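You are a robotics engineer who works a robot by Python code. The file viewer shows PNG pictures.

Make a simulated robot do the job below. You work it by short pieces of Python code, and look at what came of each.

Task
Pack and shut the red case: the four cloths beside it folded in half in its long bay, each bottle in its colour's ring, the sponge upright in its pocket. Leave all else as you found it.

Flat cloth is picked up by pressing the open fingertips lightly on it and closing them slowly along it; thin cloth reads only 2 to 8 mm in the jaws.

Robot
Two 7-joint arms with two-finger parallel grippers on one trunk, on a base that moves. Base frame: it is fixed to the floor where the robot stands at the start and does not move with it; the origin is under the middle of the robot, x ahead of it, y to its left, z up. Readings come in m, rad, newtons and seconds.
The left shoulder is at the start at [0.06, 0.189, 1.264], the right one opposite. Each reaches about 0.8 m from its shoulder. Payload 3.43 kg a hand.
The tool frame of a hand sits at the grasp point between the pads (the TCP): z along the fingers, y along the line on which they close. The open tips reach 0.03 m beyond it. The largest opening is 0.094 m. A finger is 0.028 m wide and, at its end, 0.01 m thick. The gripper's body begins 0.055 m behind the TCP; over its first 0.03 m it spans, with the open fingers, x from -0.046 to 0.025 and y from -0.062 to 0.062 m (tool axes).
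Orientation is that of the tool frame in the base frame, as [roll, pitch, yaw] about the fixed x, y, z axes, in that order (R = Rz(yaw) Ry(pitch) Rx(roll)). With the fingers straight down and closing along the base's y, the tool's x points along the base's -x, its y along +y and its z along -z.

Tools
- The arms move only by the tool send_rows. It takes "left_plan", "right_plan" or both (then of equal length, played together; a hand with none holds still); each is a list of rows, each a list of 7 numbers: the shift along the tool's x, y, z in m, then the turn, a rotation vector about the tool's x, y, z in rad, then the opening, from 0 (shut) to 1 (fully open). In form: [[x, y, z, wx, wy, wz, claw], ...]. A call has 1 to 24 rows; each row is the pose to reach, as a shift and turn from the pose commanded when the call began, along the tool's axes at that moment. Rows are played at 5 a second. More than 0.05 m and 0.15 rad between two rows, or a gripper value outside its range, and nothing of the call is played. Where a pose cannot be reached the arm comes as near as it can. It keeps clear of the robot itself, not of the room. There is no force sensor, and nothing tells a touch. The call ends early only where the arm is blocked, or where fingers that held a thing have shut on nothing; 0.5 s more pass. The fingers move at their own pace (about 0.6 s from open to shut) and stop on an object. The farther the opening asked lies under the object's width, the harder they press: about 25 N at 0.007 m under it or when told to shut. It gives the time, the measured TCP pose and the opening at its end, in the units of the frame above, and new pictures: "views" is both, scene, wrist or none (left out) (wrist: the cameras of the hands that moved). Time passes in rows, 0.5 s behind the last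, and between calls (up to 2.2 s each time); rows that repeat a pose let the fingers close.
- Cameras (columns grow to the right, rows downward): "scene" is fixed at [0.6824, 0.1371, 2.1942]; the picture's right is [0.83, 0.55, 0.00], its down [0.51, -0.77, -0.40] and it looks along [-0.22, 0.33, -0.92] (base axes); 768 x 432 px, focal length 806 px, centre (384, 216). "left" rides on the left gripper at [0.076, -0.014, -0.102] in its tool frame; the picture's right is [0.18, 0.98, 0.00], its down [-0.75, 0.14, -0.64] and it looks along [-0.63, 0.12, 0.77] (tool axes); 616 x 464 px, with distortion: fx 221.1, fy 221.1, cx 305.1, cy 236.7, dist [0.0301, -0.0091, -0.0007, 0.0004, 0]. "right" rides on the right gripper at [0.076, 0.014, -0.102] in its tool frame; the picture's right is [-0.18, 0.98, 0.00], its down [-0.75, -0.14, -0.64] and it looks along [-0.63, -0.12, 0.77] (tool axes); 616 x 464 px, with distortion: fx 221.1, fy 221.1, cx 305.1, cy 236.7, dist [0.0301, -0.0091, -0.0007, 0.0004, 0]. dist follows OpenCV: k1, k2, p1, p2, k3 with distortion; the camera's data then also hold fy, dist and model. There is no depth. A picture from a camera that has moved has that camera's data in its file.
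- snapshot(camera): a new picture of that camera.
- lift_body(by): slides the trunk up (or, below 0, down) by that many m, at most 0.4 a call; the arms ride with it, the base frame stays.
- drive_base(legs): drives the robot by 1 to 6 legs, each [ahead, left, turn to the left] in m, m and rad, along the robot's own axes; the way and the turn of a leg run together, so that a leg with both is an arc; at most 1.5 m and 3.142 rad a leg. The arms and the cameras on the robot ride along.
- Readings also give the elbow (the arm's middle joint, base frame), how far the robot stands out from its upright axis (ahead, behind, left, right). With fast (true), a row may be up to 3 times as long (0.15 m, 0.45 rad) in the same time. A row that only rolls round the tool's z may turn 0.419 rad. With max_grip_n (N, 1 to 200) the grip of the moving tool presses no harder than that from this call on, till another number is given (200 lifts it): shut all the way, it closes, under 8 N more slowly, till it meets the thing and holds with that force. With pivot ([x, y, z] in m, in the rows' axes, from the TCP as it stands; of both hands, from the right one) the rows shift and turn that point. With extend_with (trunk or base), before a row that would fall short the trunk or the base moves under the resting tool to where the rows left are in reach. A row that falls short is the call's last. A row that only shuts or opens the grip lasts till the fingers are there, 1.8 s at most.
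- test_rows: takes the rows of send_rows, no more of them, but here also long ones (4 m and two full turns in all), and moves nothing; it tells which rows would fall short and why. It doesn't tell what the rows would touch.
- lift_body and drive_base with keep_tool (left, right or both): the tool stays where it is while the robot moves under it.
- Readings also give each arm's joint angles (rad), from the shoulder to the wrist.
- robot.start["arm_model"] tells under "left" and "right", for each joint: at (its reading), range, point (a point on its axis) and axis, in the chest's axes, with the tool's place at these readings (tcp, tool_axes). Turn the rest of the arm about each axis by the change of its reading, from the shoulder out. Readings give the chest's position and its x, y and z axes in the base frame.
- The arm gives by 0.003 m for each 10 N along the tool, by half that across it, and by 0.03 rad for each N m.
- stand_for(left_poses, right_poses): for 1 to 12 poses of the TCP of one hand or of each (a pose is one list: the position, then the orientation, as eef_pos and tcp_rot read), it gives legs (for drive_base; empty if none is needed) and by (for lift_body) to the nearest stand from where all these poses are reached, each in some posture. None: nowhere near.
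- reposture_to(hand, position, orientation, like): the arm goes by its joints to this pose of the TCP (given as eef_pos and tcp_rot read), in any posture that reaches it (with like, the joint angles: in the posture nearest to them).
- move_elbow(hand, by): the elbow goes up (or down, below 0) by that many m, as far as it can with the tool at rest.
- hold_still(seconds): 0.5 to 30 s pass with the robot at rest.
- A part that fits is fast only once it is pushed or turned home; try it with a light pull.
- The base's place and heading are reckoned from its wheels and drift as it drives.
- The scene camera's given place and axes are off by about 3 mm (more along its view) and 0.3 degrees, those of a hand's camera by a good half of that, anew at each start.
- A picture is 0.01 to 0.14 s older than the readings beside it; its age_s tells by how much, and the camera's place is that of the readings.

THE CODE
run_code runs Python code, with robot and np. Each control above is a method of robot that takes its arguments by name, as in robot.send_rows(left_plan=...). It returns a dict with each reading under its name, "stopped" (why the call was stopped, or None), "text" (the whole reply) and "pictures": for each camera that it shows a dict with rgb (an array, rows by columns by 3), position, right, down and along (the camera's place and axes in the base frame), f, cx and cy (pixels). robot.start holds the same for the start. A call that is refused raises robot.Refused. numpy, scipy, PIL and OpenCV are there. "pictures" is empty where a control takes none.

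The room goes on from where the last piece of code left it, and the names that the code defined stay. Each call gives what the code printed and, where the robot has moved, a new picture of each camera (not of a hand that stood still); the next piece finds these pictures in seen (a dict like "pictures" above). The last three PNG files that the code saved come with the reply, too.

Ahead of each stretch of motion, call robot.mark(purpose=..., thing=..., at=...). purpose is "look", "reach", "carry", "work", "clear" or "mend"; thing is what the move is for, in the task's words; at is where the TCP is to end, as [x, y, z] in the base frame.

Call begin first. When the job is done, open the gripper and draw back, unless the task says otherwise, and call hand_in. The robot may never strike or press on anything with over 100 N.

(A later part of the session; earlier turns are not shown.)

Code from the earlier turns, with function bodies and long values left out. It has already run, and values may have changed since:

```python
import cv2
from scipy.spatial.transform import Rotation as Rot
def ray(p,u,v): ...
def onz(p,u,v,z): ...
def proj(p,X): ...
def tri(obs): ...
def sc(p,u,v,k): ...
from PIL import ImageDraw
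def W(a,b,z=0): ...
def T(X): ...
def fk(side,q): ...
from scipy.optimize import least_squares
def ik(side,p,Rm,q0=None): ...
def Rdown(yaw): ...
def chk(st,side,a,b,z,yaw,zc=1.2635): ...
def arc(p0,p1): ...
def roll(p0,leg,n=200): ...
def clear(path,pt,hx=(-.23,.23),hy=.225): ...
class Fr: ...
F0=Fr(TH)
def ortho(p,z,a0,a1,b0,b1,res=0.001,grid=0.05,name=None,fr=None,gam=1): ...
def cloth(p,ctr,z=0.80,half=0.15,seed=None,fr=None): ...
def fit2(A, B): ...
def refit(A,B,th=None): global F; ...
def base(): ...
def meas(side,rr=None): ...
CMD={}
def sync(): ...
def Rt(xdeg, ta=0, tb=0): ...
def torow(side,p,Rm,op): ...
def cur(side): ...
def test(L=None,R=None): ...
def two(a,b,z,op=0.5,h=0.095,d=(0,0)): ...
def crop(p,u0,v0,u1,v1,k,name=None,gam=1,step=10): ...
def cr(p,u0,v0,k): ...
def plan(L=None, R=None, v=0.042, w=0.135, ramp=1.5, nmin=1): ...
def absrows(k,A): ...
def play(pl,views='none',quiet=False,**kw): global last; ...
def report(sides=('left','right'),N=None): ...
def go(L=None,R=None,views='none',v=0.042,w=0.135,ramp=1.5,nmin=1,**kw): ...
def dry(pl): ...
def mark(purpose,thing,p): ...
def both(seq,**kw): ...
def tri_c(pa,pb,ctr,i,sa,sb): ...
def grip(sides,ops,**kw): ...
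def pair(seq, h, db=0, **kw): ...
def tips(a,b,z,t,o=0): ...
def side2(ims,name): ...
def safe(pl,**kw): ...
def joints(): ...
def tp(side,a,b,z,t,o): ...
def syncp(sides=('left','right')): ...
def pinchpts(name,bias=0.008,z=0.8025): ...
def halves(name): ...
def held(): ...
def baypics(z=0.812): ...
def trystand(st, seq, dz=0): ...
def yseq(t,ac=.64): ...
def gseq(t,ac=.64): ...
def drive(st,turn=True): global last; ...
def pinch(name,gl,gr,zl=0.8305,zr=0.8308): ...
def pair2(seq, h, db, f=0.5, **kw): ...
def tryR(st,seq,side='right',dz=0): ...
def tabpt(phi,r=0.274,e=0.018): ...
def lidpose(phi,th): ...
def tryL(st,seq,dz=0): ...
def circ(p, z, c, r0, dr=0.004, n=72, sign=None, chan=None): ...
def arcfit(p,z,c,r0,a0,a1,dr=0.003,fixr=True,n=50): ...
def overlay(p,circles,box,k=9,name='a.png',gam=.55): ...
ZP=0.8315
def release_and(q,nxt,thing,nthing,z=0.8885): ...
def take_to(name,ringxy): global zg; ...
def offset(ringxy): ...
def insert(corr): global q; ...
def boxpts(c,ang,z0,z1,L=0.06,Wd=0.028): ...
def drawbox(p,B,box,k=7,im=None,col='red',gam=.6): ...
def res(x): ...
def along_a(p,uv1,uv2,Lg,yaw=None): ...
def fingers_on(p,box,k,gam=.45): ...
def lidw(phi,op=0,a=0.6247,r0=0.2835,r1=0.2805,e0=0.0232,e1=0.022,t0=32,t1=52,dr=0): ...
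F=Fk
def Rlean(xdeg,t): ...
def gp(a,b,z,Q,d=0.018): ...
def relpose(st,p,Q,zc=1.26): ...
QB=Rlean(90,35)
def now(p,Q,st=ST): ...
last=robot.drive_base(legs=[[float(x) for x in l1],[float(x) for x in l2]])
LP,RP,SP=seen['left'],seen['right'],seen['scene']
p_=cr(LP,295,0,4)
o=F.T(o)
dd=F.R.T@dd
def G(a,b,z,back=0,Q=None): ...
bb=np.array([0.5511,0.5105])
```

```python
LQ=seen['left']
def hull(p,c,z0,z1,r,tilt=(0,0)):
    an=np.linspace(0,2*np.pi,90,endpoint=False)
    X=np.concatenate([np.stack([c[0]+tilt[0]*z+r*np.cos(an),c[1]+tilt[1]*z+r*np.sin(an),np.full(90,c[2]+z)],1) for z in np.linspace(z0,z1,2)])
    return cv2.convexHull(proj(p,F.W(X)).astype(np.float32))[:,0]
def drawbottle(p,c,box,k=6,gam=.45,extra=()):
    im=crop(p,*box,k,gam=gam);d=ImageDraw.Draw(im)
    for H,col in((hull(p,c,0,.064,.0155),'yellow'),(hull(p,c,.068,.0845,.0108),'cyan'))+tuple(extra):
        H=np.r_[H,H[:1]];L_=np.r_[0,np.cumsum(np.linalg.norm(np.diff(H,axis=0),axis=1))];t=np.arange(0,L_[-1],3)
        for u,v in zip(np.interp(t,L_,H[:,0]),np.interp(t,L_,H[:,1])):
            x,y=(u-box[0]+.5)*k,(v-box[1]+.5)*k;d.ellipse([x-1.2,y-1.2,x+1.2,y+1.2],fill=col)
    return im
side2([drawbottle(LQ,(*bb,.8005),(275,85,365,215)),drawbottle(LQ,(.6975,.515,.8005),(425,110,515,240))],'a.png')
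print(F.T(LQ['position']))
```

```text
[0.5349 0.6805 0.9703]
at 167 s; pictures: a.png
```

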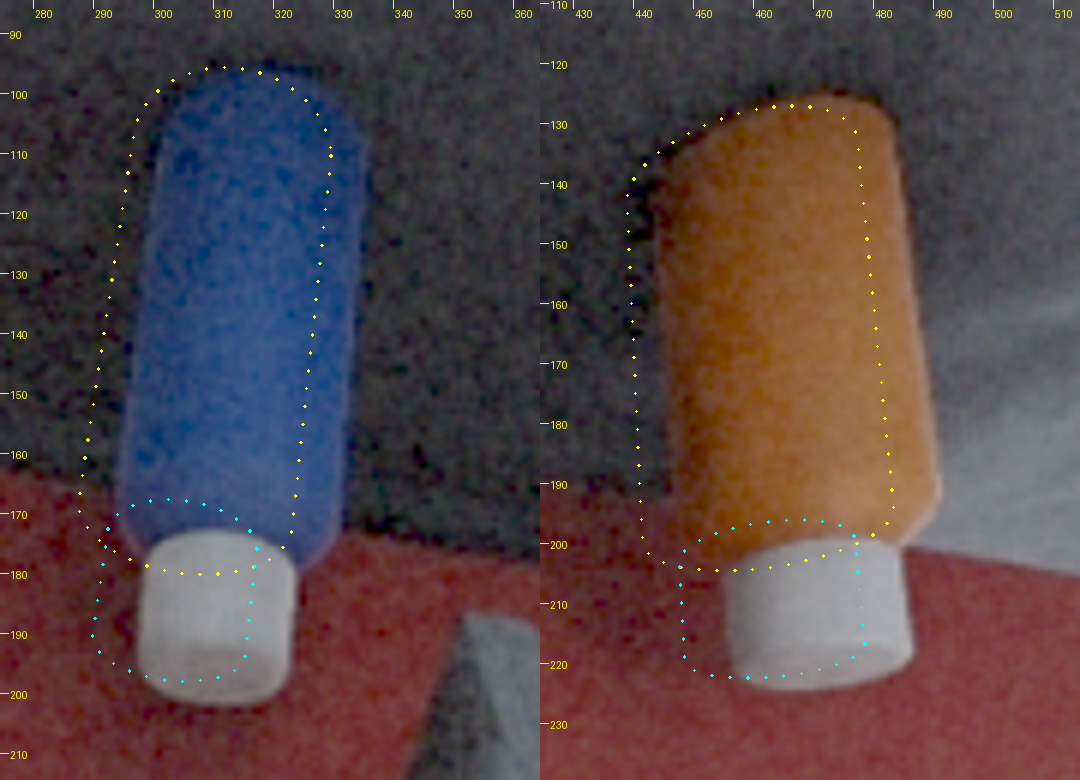

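```python
def fitbottle(p,c0,bodyuv,capuv,free_h=False):
    def res(x):
        Hb=hull(p,x[:3],0.001,.064,.0155);Hc=hull(p,x[:3],.068,x[3],.0108)
        return np.r_[[cv2.pointPolygonTest(Hb,tuple(map(float,u)),True) for u in bodyuv],[cv2.pointPolygonTest(Hc,tuple(map(float,u)),True) for u in capuv],(x[3]-.0845)*(200 if free_h else 3000)]
    f=least_squares(res,[*c0,.0845],diff_step=3e-4,x_scale=.001);return np.round(f.x,4),round(float(np.sqrt(np.mean(f.fun**2))),2)
c1=cr(LQ,275,85,6);c2=cr(LQ,425-90,110,6);U=lambda c,l:[c(*x)[1:] for x in l]
for fh in(False,True):
    fb=fitbottle(LQ,(*bb,.8005),U(c1,[(160,150),(137,350),(120,500),(370,160),(358,330),(343,500),(270,67),(200,88),(335,88)]),U(c1,[(140,620),(138,660),(296,590),(291,660),(220,707),(165,697),(275,697)]),fh)
    fo=fitbottle(LQ,(.6975,.515,.8005),U(c2,[(655,220),(668,400),(678,500),(897,160),(917,320),(940,480),(830,92),(760,104),(690,142)]),U(c2,[(725,600),(735,665),(905,570),(913,645),(800,690),(870,677)]),fh)
    print(fb,fo)
print('lid bottom back',along_a(LQ,(203.5,151.5),(521.5,206),.356,0))
```

```text
(array([0.5561, 0.519 , 0.8073, 0.0845]), 0.56) (array([0.6969, 0.5224, 0.8037, 0.0846]), 0.78)
(array([0.5564, 0.5169, 0.8047, 0.0862]), 0.53) (array([0.6992, 0.5203, 0.8011, 0.0864]), 0.73)
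lid bottom back (array([0.4538, 0.4787, 0.8455]), array([0.8097, 0.4791, 0.8381]))
at 167 s; pictures: none, as the robot has not moved
```

```python
syncp(('left',));bb=np.array([0.5563,0.5152]);ZG=0.8665
if safe(plan([(G(*bb,ZG,0.03),QB,.58),(G(*bb,ZG),QB,.55)],None,v=[.022,.016]),views='wrist'):
    LR=last['pictures']['left'];PR=meas('left')
    side2([drawbottle(LR,(*bb,.803),(250,90,370,250),5),fingers_on(LR,(250,90,370,250),5)],'a.png')
```

```text
left rows 5 at [0.5571 0.5252 0.8811] err mm [ 0.8 -0.3 -0.1] rot [-0.     0.003  0.01 ] w 0.0526 chest 1.2594 t 168.5
at 169 s; pictures: scene, left, a.png
```

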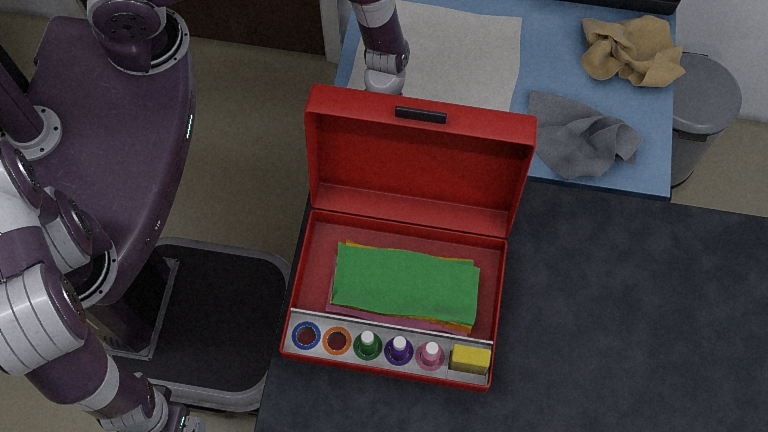

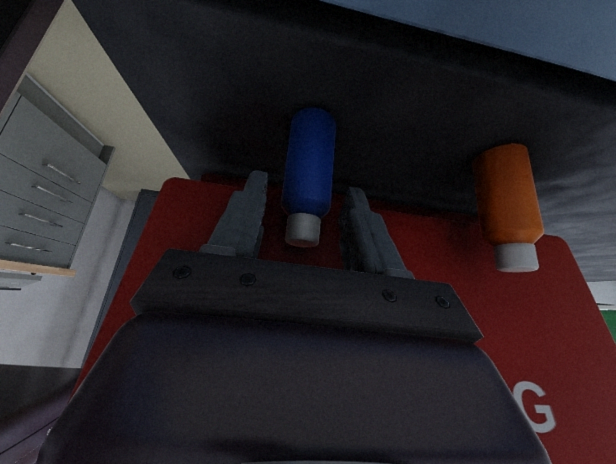

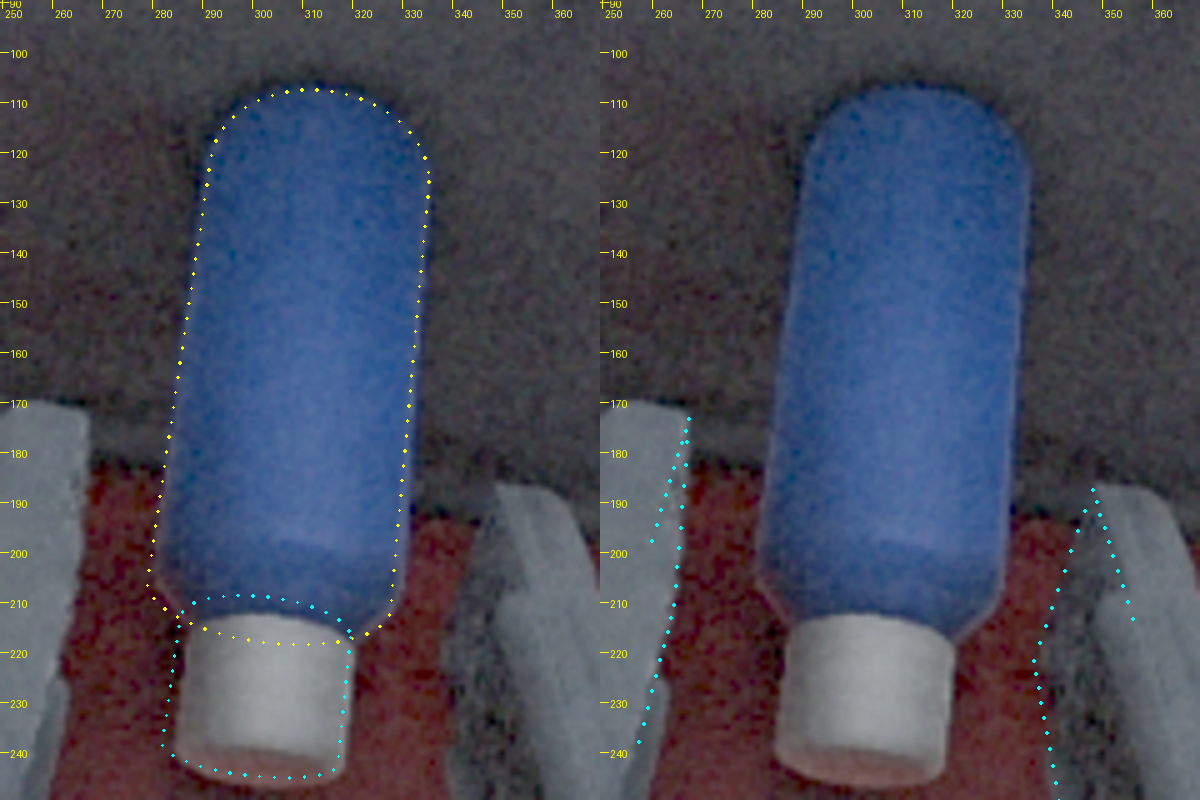

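```python
def around(b_,ring,zr=0.908):
    ws=[(G(b_[0],b_[1]+.003,ZG+.02),QB,0),(G(b_[0]-.012,0.545,0.918),QB,0),(G(0.43,0.553,0.928),QB,0),(G(0.382,0.51,0.932),QB,0),(G(0.38,0.38,0.934),QB,0),(G(0.385,0.26,0.936),QB,0),(G(0.43,0.20,0.938),QB,0),(G(ring[0]-.006,ring[1]+.001,0.932),QB,0),(G(*ring,zr),QB,0)]
    return plan(ws,None,v=[.018,.028,.04,.036,.042,.042,.036,.03,.016])
grip(('left',),[0.],max_grip_n=15,views='wrist');LS=last['pictures']['left'];PS=meas('left')
if 0.027<last['left_width']<0.034:
    syncp(('left',));mark("carry","blue bottle",G(.485,.184,0.871))
    pl=around(bb,(0.487,0.184),0.912)
    print(np.array([F.T(x[0]) for x in absrows('left',pl['left'])]))
    safe(pl);joints()
```

```text
left rows 1 at [0.5565 0.5256 0.8818] err mm [0.2 0.  0.6] rot [-0.005 -0.001  0.01 ] w 0.03 chest 1.2594 t 170.1
[[0.5565 0.5249 0.8876]
 [0.5562 0.53   0.9033]
 [0.5509 0.5471 0.9234]
 [0.527  0.5585 0.9367]
 [0.4889 0.5615 0.9404]
 [0.4505 0.563  0.9424]
 [0.4146 0.5591 0.9432]
 [0.3887 0.5368 0.9454]
 [0.3813 0.501  0.9476]
 [0.3805 0.4607 0.9483]
 [0.3801 0.4203 0.9485]
 [0.38   0.38   0.9489]
 [0.3808 0.3396 0.9495]
 [0.3827 0.2993 0.9501]
 [0.387  0.2609 0.9511]
 [0.4047 0.2315 0.9531]
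 [0.431  0.2098 0.9526]
 [0.4585 0.2015 0.9508]
 [0.4825 0.1944 0.9449]
 [0.4867 0.1938 0.9317]
 [0.487  0.1943 0.9267]]
left rows 21 at [0.491  0.1936 0.9278] err mm [ 4.  -0.7  1.1] rot [-0.003  0.007  0.012] w 0.03 chest 1.2592 t 175.0
left [-0.658, 0.827, 0.609, 1.497, -1.197, -0.513, 0.346]
right [0.913, 0.063, 1.241, 1.834, 0.267, -0.002, -2.756]
at 175 s; pictures: scene, left
```

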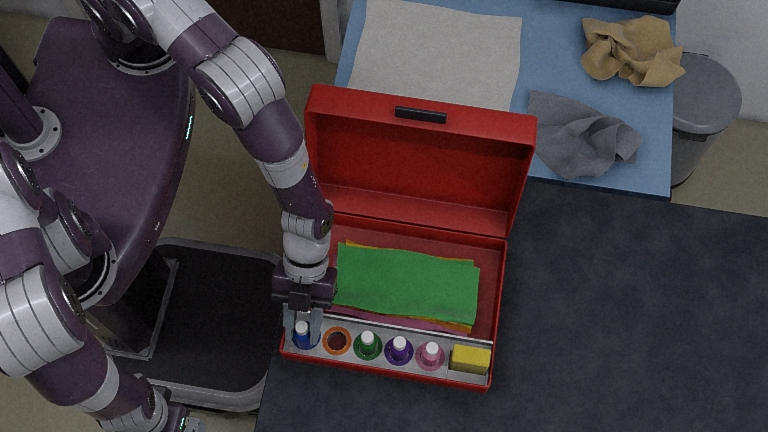

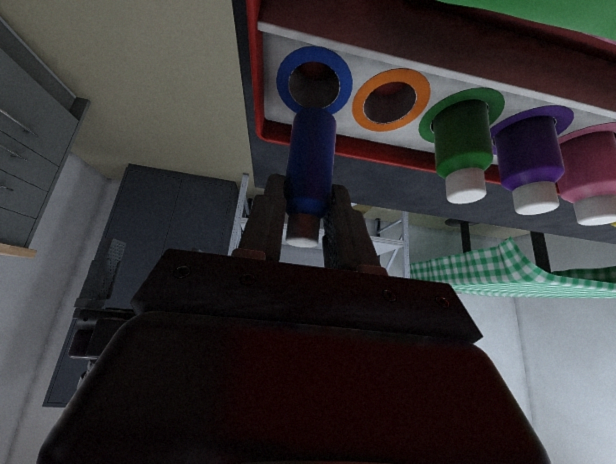

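```python
LT=seen['left'];ST_=seen['scene'];PT=meas('left')
for z in(.828,.8315,.835):
    cs=[]
    for uv in((315,81),(391,100)):
        c=F.T(onz(LT,*uv,z));cs.append(circ(LT,z,c[:2],.025,.003)[0])
    print(z,cs,np.linalg.norm(cs[1][:2]-cs[0][:2]))
def toolpt(Pm,X): return Pm[1].T@(F.W(X)-Pm[0])
def frompt(Pm,x): return F.T(Pm[0]+Pm[1]@x)
foot_t=toolpt(PS,[.5568,.5152,.803]);top_t=toolpt(PS,[.5568,.5152,.8875]);print(foot_t,frompt(PT,foot_t),frompt(PT,top_t))
ft=frompt(PT,foot_t)
side2([drawbottle(LS,(.5568,.5152,.803),(265,30,365,255),5),drawbottle(LT,ft,(265,30,365,255),5)],'a.png')
crop(ST_,275,295,365,365,12,'b.png',.7)
```

```text
0.828 [array([0.4869, 0.2   , 0.0237]), array([0.5404, 0.1939, 0.0257])] 0.05384663406379269
0.8315 [array([0.4844, 0.1989, 0.0268]), array([0.5388, 0.1969, 0.0251])] 0.05443675229107624
0.835 [array([0.4837, 0.2019, 0.0262]), array([0.5377, 0.2022, 0.0266])] 0.05400083332690333
[0.0371 0.0002 0.0703] [0.4908 0.1834 0.849 ] [0.4914 0.1832 0.9335]
at 175 s; pictures: a.png, b.png
```

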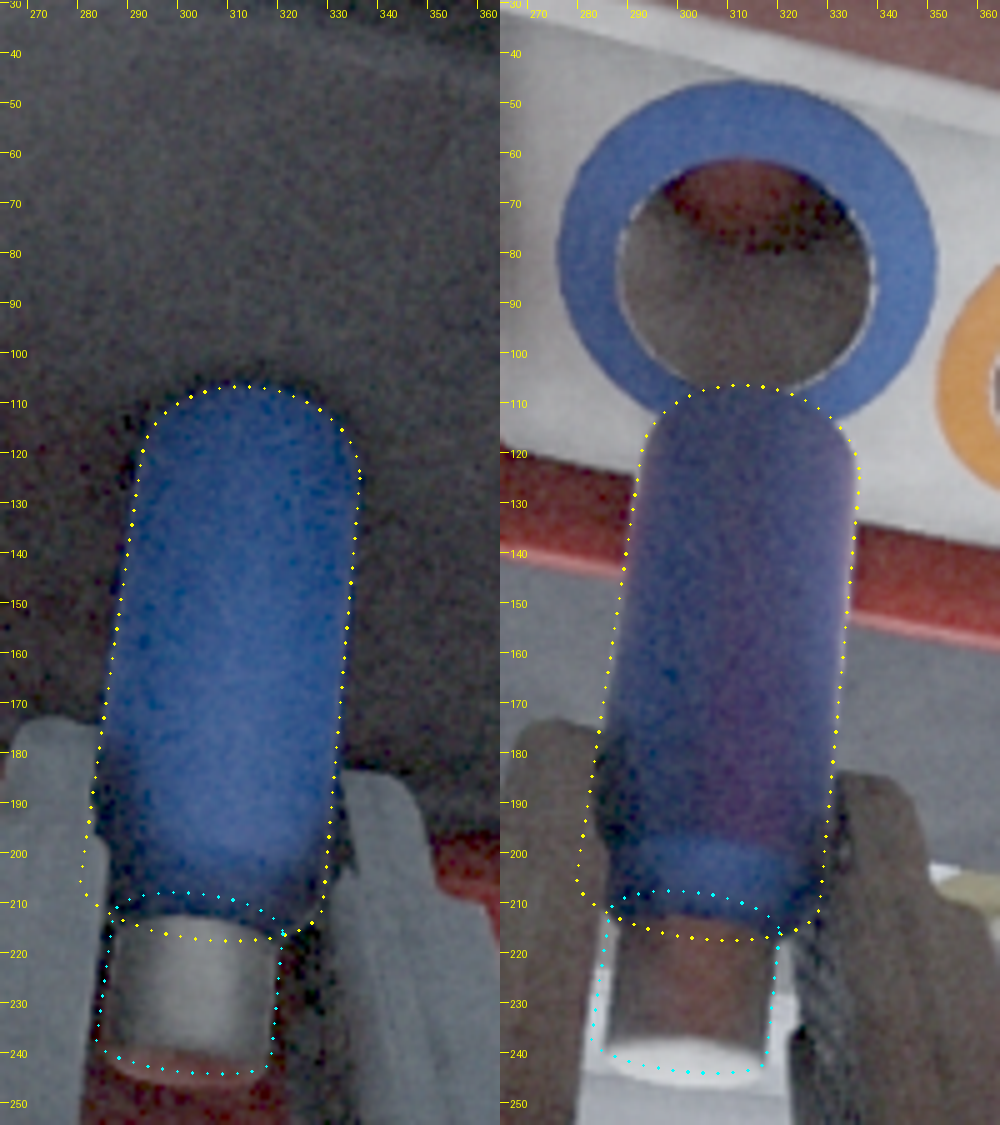

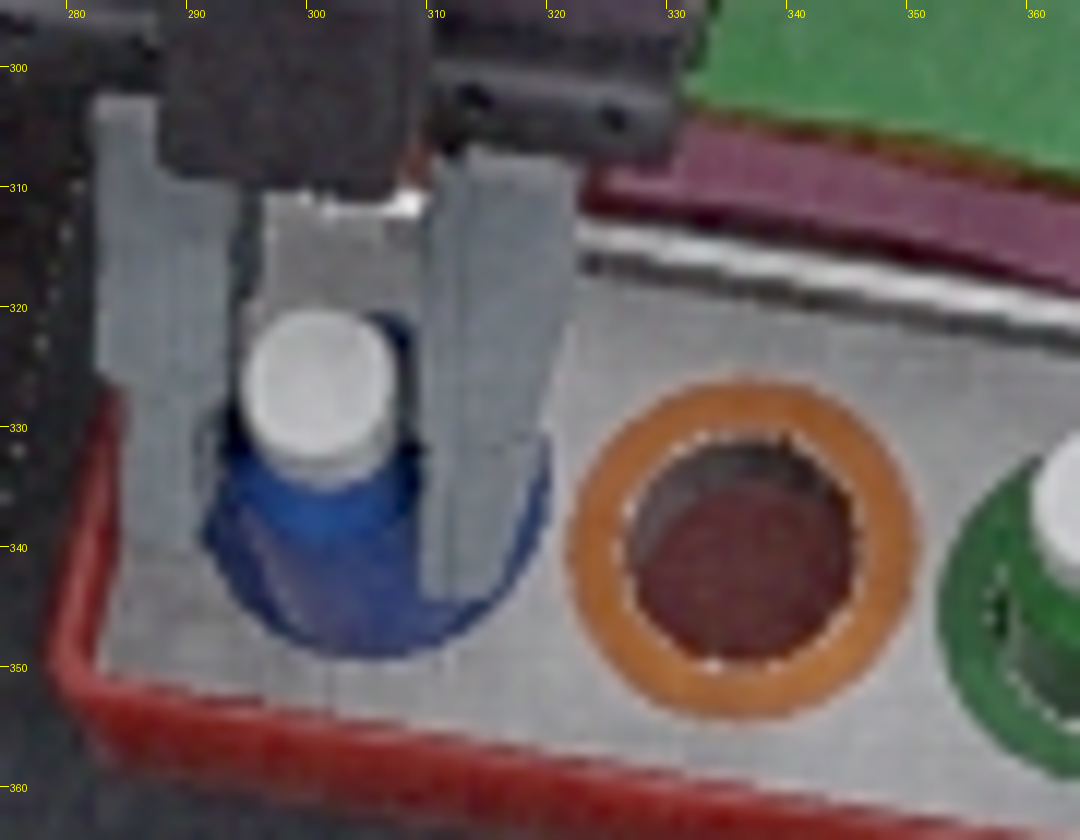

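```python
def ringfit(p,uv,z,arc_=None):
    c=F.T(onz(p,*uv,z))[:2]
    for dr in(.005,.003,.002): c=circ(p,z,c,.025,dr)[0];r_=c[2];c=c[:2]
    return np.r_[c,r_]
for z in(.828,.8315,.835,.838):
    cs=[ringfit(LT,uv,z) for uv in((314,86),(391,103))];print(z,cs,np.linalg.norm(cs[1][:2]-cs[0][:2]).round(4))
def scene_circ(p,z,c,r0,dr=.003,**kw):
    global F
    Fk=F;F=F0
    try: return circ(p,z,c,r0,dr,**kw)
    finally: F=Fk
for z in(.930,.9335): 
    c=F0.T(onz(ST_,301,326.3,z));print(z,c,scene_circ(ST_,z,c[:2],.0105,.002,sign=-1))
for a in(.5934,.6475,.7015): print('placed caps',scene_circ(ST_,.890,(a,.184),.0105,.003,sign=-1))
ortho(LT,.8315,0.44,0.64,0.13,0.24,.0002,.01,name='a.png',gam=.6)
```

```text
0.828 [array([0.4859, 0.193 , 0.0259]), array([0.5404, 0.1938, 0.0257])] 0.0545
0.8315 [array([0.4856, 0.1961, 0.0253]), array([0.5388, 0.1968, 0.0251])] 0.0532
0.835 [array([0.4854, 0.1991, 0.0246]), array([0.5371, 0.1999, 0.0245])] 0.0517
0.838 [array([0.4852, 0.2017, 0.0241]), array([0.5357, 0.2025, 0.0239])] 0.0505
0.93 [0.4886 0.173  0.93  ] (array([0.4886, 0.1729, 0.0101]), 0.00012)
0.9335 [0.4891 0.1721 0.9335] (array([0.4892, 0.172 , 0.0101]), 0.00014)
placed caps (array([0.5938, 0.185 , 0.0103]), 0.00016)
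placed caps (array([0.6479, 0.185 , 0.0103]), 0.00018)
placed caps (array([0.7021, 0.1842, 0.0102]), 0.00011)
at 175 s; pictures: a.png
```

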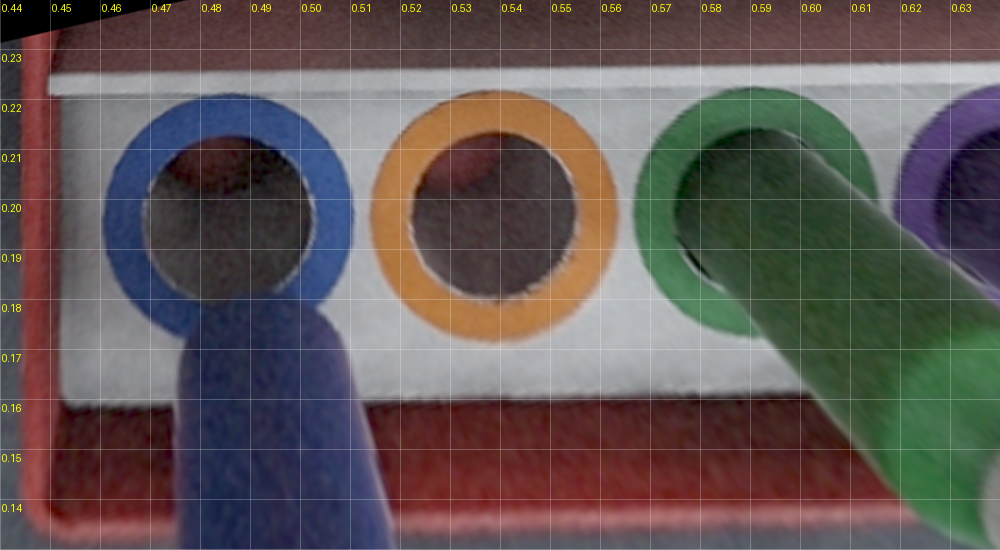

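```python
syncp(('left',));p_,Q_=cur('left')
safe(plan([(p_+[-.004,.011,-.004],QB,0),(p_+[-.0048,.0128,-.011],QB,0)],None,v=.008))
```

```text
left rows 5 at [0.4857 0.2062 0.9174] err mm [-0.6 -0.2  0.6] rot [-0.003  0.007  0.012] w 0.03 chest 1.2592 t 176.2
at 176 s; pictures: scene, left
```

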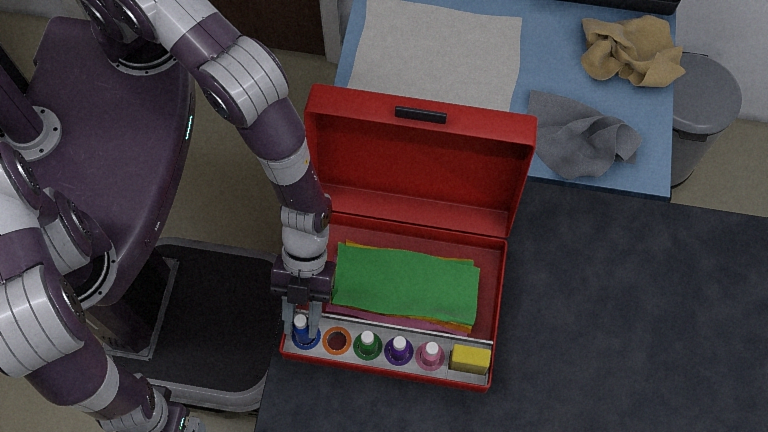

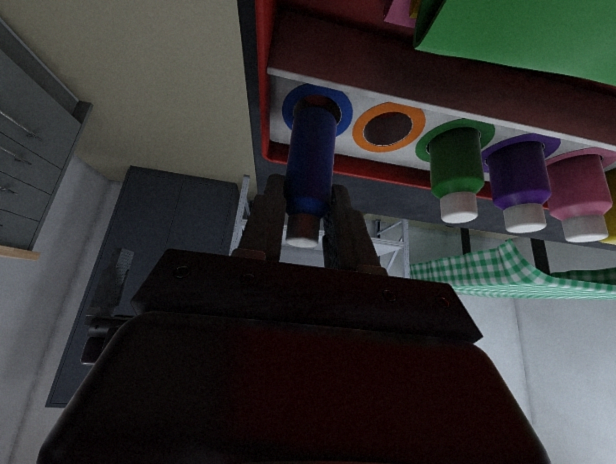

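```python
def check(ring_odom,ring_scene,nb=None):
    p=seen['left'];Pm=meas('left');ft,tp_=frompt(Pm,foot_t),frompt(Pm,top_t)
    rg=arcfit(p,ZP,ring_odom,.025,-15,195,.003);print('ring',rg,'foot',ft,'hand corr mm',1e3*(rg[0]-ft[:2]))
    zc=0.890+(ft[2]-0.8055)
    c=scene_circ(seen['scene'],zc,ring_scene,.0103,.004,sign=-1);c=scene_circ(seen['scene'],zc,c[0][:2],.0103,.002,sign=-1);print('scene cap',c,'corr mm',1e3*(np.array(ring_scene)-c[0][:2]))
    an=np.linspace(0,2*np.pi,60);H=proj(p,F.W(np.stack([rg[0][0]+.0168*np.cos(an),rg[0][1]+.0168*np.sin(an),np.full(60,ZP)],1)))
    S=seen['scene'];u,v=proj(S,F0.W([*ring_scene,.86])).astype(int)
    side2([drawbottle(p,ft,(265,70,365,255),5,extra=((H,'red'),)),crop(S,u-18,v-22,u+19,v+15,25,gam=.7,step=0)],'a.png')
check((.4856,.1961),(.4854,.185))
print(ringfit(seen['left'],(388,128),ZP))
```

```text
ring (array([0.486 , 0.1973]), 0.00014) foot [0.4854 0.196  0.8386] hand corr mm [0.5867 1.2814]
scene cap (array([0.4833, 0.185 , 0.0103]), 0.00019) corr mm [2.1 0. ]
[0.5385 0.1982 0.0248]
at 176 s; pictures: a.png
```

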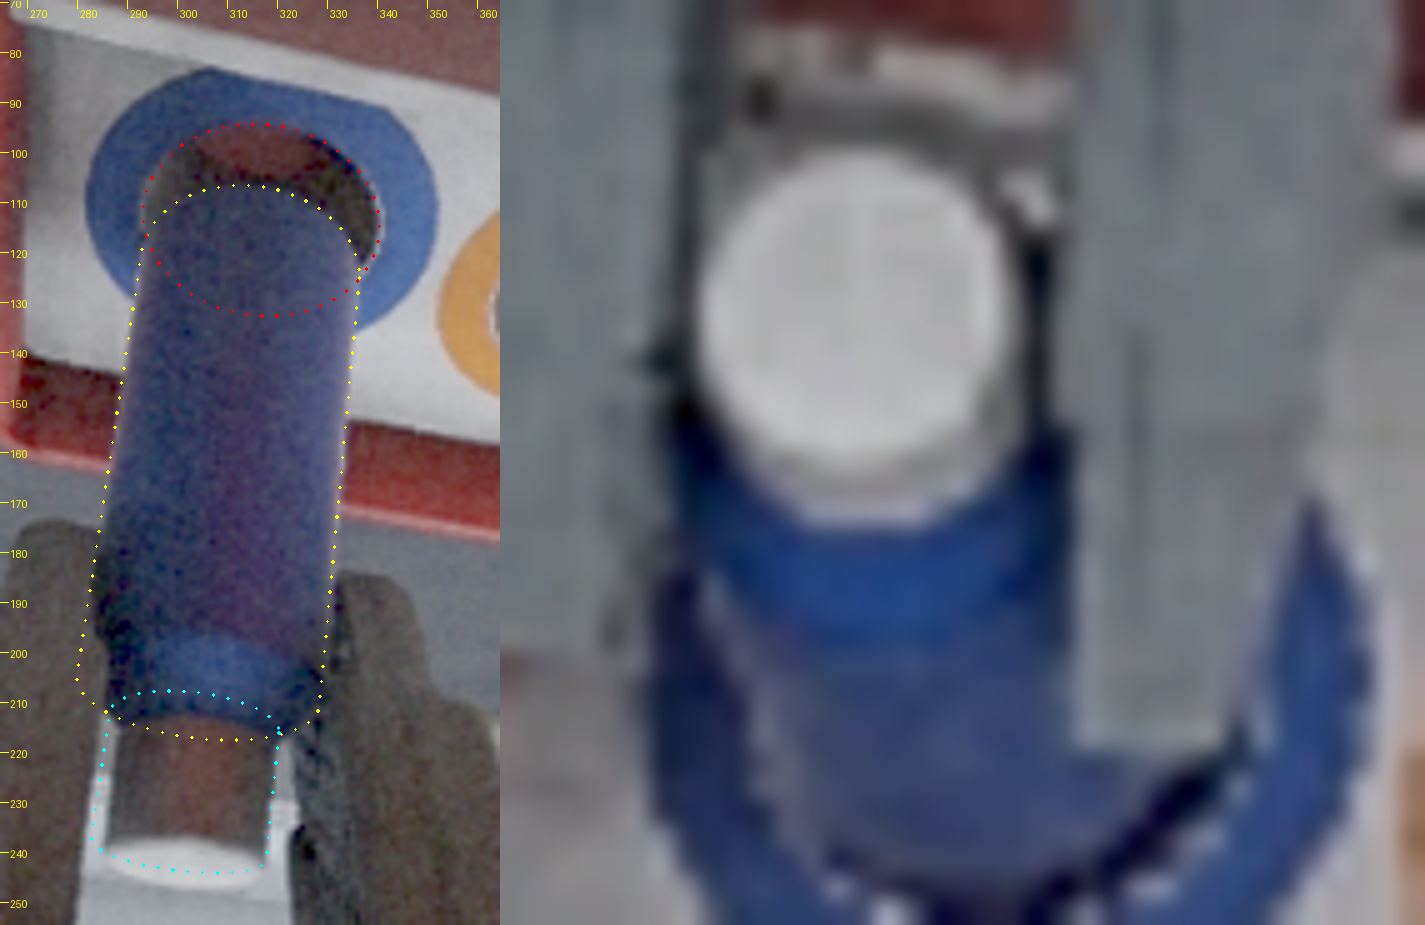

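```python
def lower(corr):
    global pin
    syncp(('left',));p_,Q_=cur('left');dz=0.8050-frompt(meas('left'),foot_t)[2];pin=p_+[*corr,dz]
    return safe(plan([(p_+[*corr,-.004],QB,0),(pin,QB,0)],None,v=[.004,.009]))
lower([.0012,.0007])
```

```text
left rows 6 at [0.4864 0.2068 0.8855] err mm [-0.5 -0.1  1.7] rot [-0.007  0.007  0.012] w 0.03 chest 1.2594 t 177.8
at 178 s; pictures: scene, left
```

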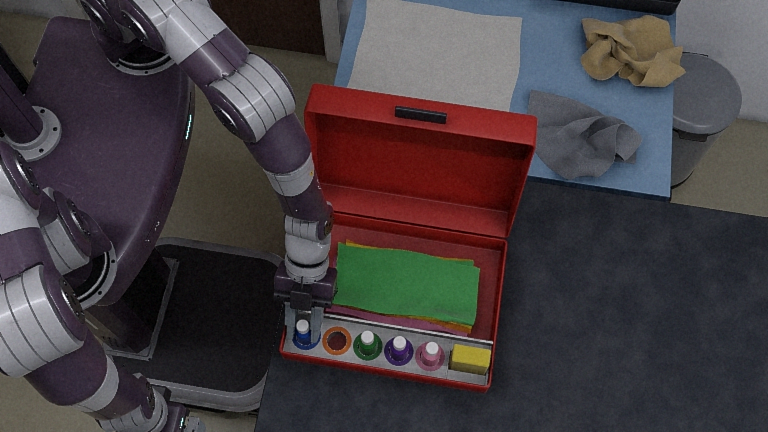

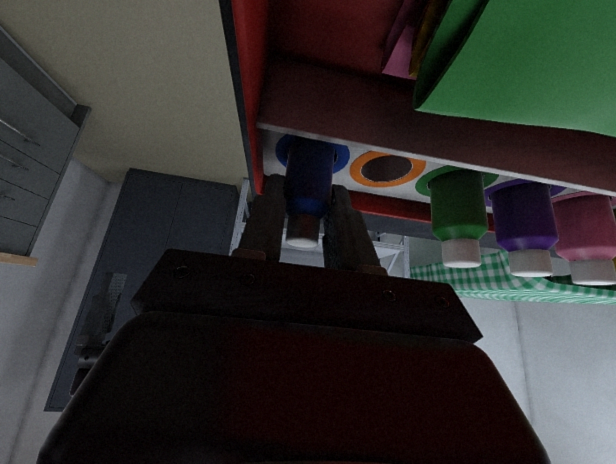

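```python
mark("clear","blue bottle",pin+[0,.02,.05])
ob=np.array([0.697,0.521])
if safe(plan([(pin+[0,0,.002],QB,.43)],None,v=.004),quiet=True):
    mark("reach","orange bottle",G(*ob,ZG))
    ws=[(pin+[0,.016,.04],QB,.43),(G(0.44,0.23,0.935),QB,.43),(G(0.386,0.275,0.936),QB,.43),(G(0.38,0.38,0.934),QB,.43),(G(0.382,0.51,0.932),QB,.43),(G(0.435,0.558,0.93),QB,.46),(G(0.60,0.565,0.927),QB,.56),(G(*ob,ZG,0.065),QB,.6)]
    safe(plan(ws,None,v=[.022,.034,.038,.044,.044,.038,.044,.036]));joints()
```

```text
left rows 21 at [0.6938 0.5716 0.932 ] err mm [-3.2  3.  -2.5] rot [-0.     0.013  0.006] w 0.055 chest 1.2588 t 183.4
left [0.295, 1.354, 0.051, 1.035, -2.45, -1.031, 0.819]
right [0.916, 0.058, 1.243, 1.834, 0.265, 0.0, -2.758]
at 183 s; pictures: scene, left
```

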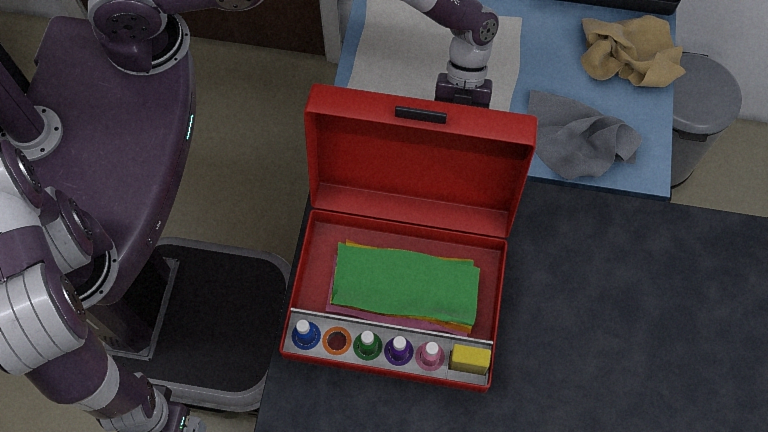

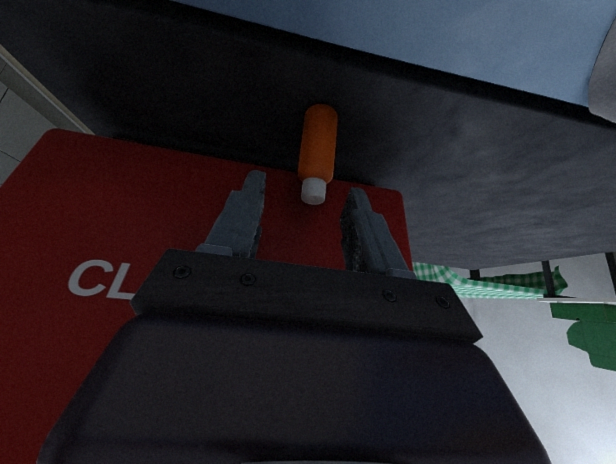

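```python
LU=seen['left']
def autofit(p,c0,iters=4):
    # fit the body's sides and foot by colour edges, and the cap's top by its bright edge
    img=cv2.GaussianBlur(p['rgb'].astype(np.float32),(0,0),.7);x=np.array(c0,float)
    for it in range(iters):
        Hb=hull(p,x,0.001,.064,.0155);Hc=hull(p,x,.068,.086,.0108);out=[]
        for H,kind in((Hb,'b'),(Hc,'c')):
            ctr=H.mean(0);Hh=np.r_[H,H[:1]];L_=np.r_[0,np.cumsum(np.linalg.norm(np.diff(Hh,axis=0),axis=1))];t=np.arange(0,L_[-1],2.)
            Pn=np.stack([np.interp(t,L_,Hh[:,0]),np.interp(t,L_,Hh[:,1])],1);Tn=np.roll(Pn,-1,0)-np.roll(Pn,1,0);Nn=np.stack([Tn[:,1],-Tn[:,0]],1);Nn/=np.linalg.norm(Nn,axis=1)[:,None]
            Nn*=np.sign(((Pn-ctr)*Nn).sum(1))[:,None]
            keep=(Pn[:,1]<H[:,1].min()+.62*np.ptp(H[:,1])) if kind=='b' else (Pn[:,1]>H[:,1].min()+.5*np.ptp(H[:,1]))
            R_=8 if it==0 else 3;ss=np.linspace(-R_,R_,8*R_+1);U_=(Pn[keep,None]+ss[None,:,None]*Nn[keep,None]).astype(np.float32)
            v=cv2.remap(img,U_[...,0],U_[...,1],cv2.INTER_CUBIC);f_=np.ptp(v,axis=2)+.3*v.max(2) if kind=='b' else v[...,1]
            out.append(U_[np.arange(len(v)),np.gradient(f_,axis=1).argmin(1)])
        def res(y):
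            Hb=hull(p,y,0.001,.064,.0155);Hc=hull(p,y,.068,.086,.0108)
            return np.r_[[cv2.pointPolygonTest(Hb,tuple(map(float,u)),True) for u in out[0]],[cv2.pointPolygonTest(Hc,tuple(map(float,u)),True) for u in out[1]]]
        f=least_squares(res,x,diff_step=3e-4,x_scale=.001,loss='soft_l1',f_scale=.7);x=f.x
    return x,round(float(np.median(abs(f.fun))),2)
print('blue ref',autofit(LQ,(.556,.516,.804)),autofit(LR,(.556,.516,.804)))
fo=autofit(LU,(.701,.521,.803));print(fo)
drawbottle(LU,fo[0],(275,90,365,220)).save('a.png')
```

```text
blue ref (array([0.556 , 0.5155, 0.8039]), 0.42) (array([0.5564, 0.5165, 0.803 ]), 0.37)
(array([0.7026, 0.5189, 0.8031]), 0.49)
at 183 s; pictures: a.png
```

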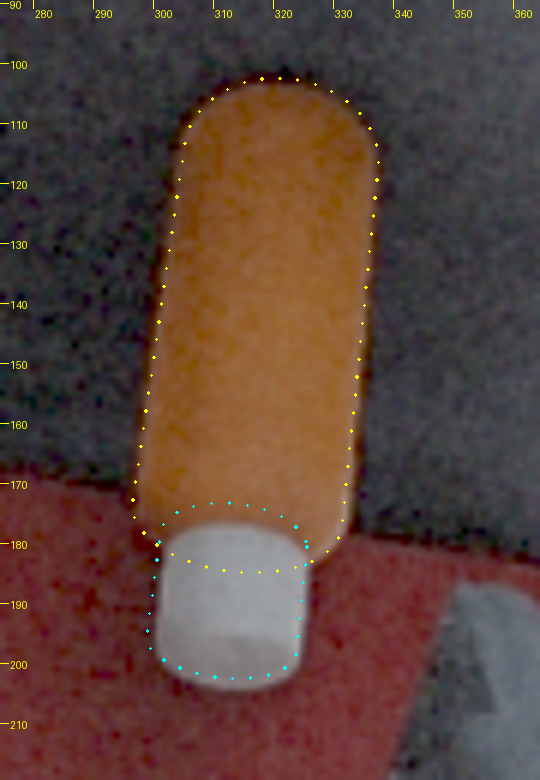

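```python
syncp(('left',));ob=np.array([0.7026,0.5189])
if safe(plan([(G(*ob,ZG,0.03),QB,.58),(G(*ob,ZG),QB,.55)],None,v=[.022,.016]),views='wrist'):
    LV=last['pictures']['left'];fo=autofit(LV,(*ob,.803));x_t=toolpt(meas('left'),fo[0]);print(fo,x_t,foot_t)
    if np.linalg.norm(x_t-foot_t)<0.005:
        grip(('left',),[0.],max_grip_n=15,views='wrist');LW=last['pictures']['left'];PW=meas('left')
        f2=autofit(LW,fo[0],2);print(f2,toolpt(PW,f2[0]))
        side2([drawbottle(LV,fo[0],(255,90,365,255),5),drawbottle(LW,f2[0],(255,90,365,255),5)],'a.png')
```

```text
left rows 6 at [0.7022 0.5287 0.8815] err mm [-0.4 -0.5  0.3] rot [-0.     0.007  0.007] w 0.0519 chest 1.2588 t 184.9
(array([0.7029, 0.519 , 0.8019]), 0.39) [0.0377 0.0012 0.0707] [0.0371 0.0002 0.0703]
left rows 1 at [0.702  0.5291 0.8817] err mm [-0.6 -0.1  0.5] rot [-0.004  0.005  0.008] w 0.0302 chest 1.2588 t 186.4
(array([0.7019, 0.519 , 0.8027]), 0.27) [0.0373 0.0003 0.0704]
at 186 s; pictures: scene, left, a.png
```

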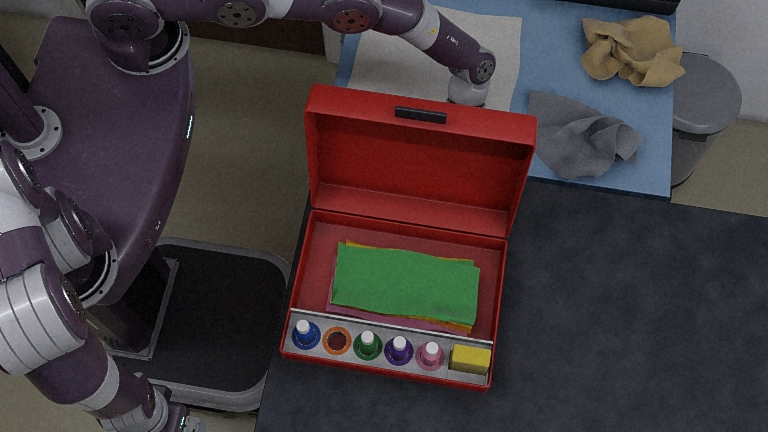

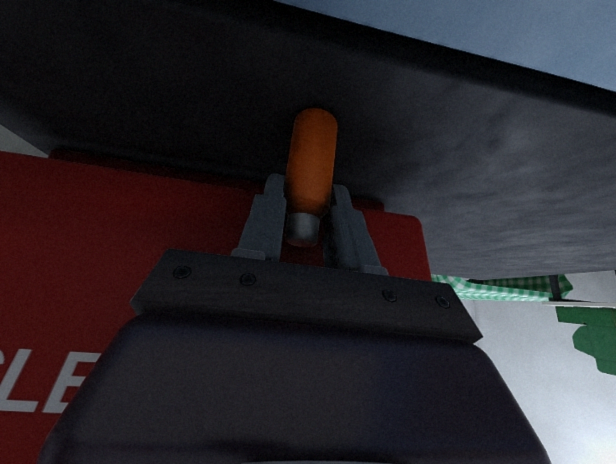

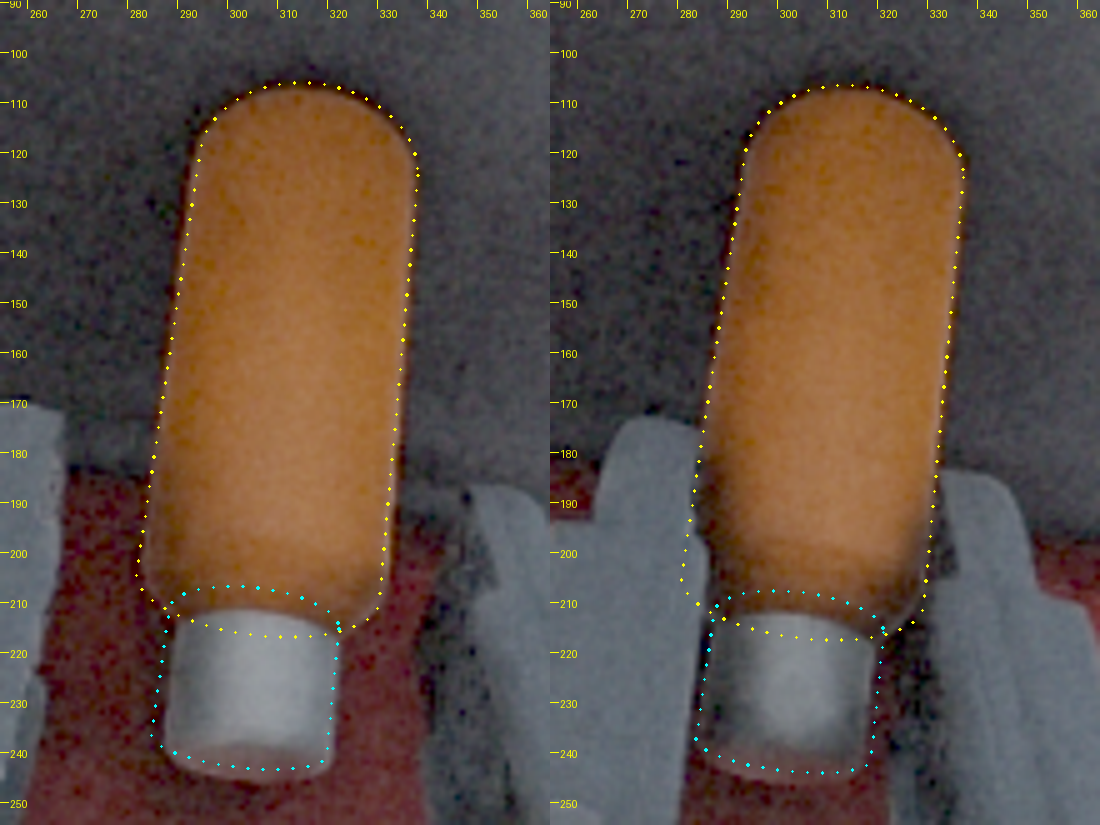

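```python
Rerr=Rot.from_rotvec([-0.003,0.007,0.010]).as_matrix()
CMD['left']=(meas('left')[0],F.R@Rerr@F.R.T@CMD['left'][1]);QB0=QB;QB=Rerr@QB
foot_t=np.array([0.0373,0.0003,0.0704]);top_t=foot_t+meas('left')[1].T@[0,0,.0845]
og=np.array([0.5388,0.1975])
mark("carry","orange bottle",G(*og,0.871))
ws=[(G(ob[0],ob[1]+.003,ZG+.02),QB,0),(G(ob[0]-.015,0.548,0.918),QB,0),(G(0.44,0.555,0.93),QB,0),(G(0.384,0.51,0.935),QB,0),(G(0.382,0.38,0.942),QB,0),(G(0.387,0.26,0.956),QB,0),(G(0.44,0.21,0.972),QB,0),(G(0.52,0.199,0.971),QB,0),(G(og[0],og[1],0.945),QB,0),(G(*og,0.907),QB,0)]
safe(plan(ws,None,v=[.018,.03,.046,.04,.046,.046,.042,.04,.03,.018]));joints()
```

```text
left rows 25 at [0.5388 0.2074 0.9208] err mm [ 0.  -0.5 -0.9] rot [ 0.002  0.002 -0.003] w 0.0301 chest 1.259 t 193.6
left [-0.557, 0.97, 0.438, 1.456, -1.433, -0.518, 0.499]
right [0.913, 0.063, 1.239, 1.836, 0.267, -0.002, -2.756]
at 194 s; pictures: scene, left
```

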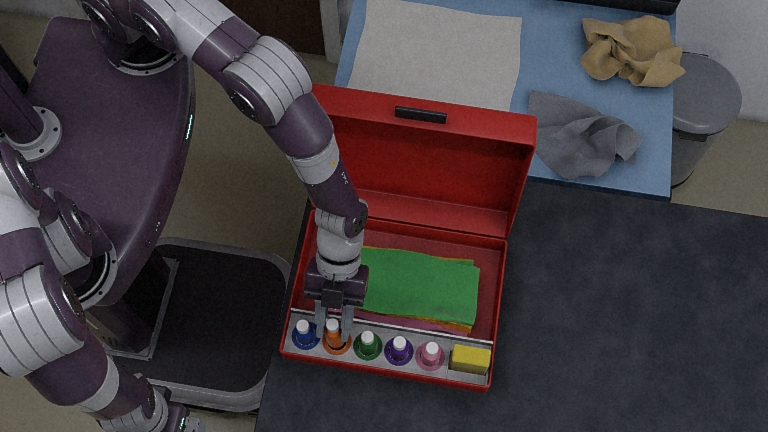

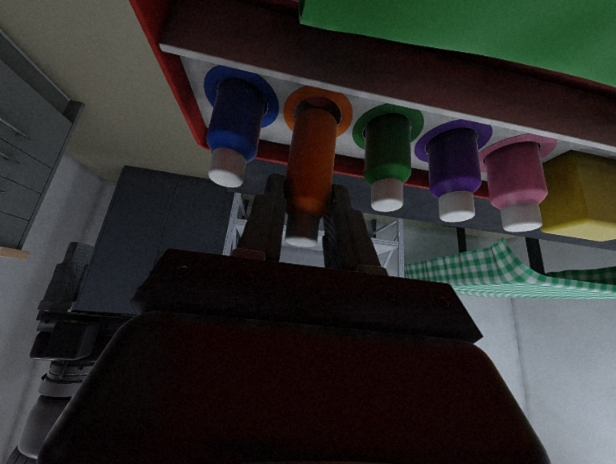

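```python
check(og,(.5396,.185))
```

```text
ring (array([0.54  , 0.1948]), 0.00018) foot [0.5385 0.1975 0.8417] hand corr mm [ 1.4899 -2.6976]
scene cap (array([0.5364, 0.1862, 0.0102]), 0.00016) corr mm [ 3.2 -1.2]
at 194 s; pictures: a.png
```

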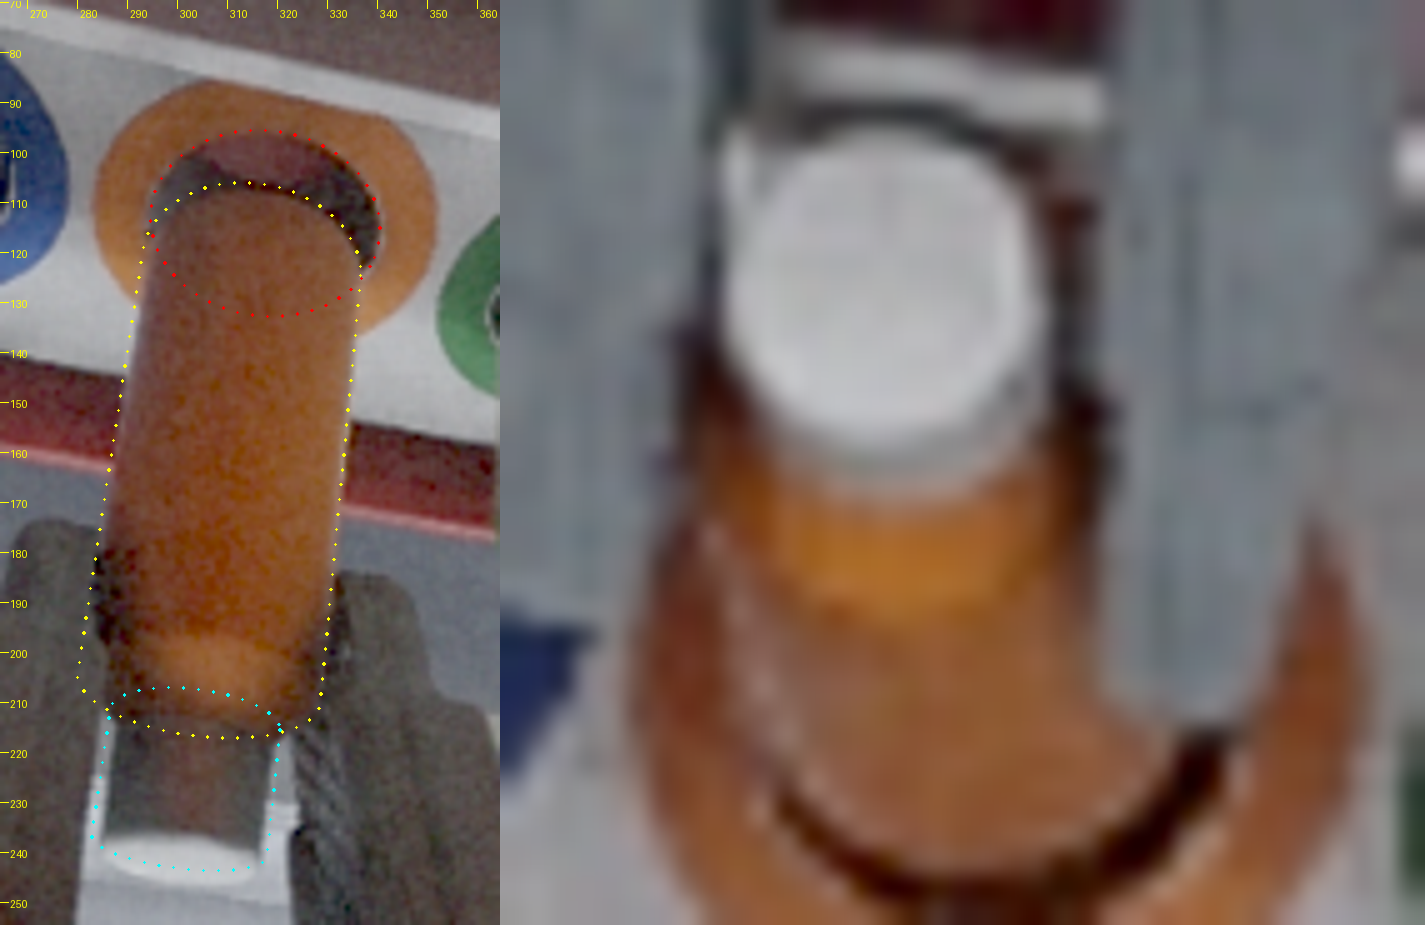

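```python
syncp(('left',));p_,Q_=cur('left');corr=[.002,-.0016];dz=0.8062-frompt(meas('left'),foot_t)[2];pin=p_+[*corr,dz]
safe(plan([(p_+[*corr,-.004],QB,0),(pin,QB,0)],None,v=[.004,.009]))
```

```text
left rows 7 at [0.5408 0.2054 0.886 ] err mm [-0.1 -0.4  0.7] rot [ 0.002  0.002 -0.003] w 0.0301 chest 1.259 t 195.3
at 195 s; pictures: scene, left
```

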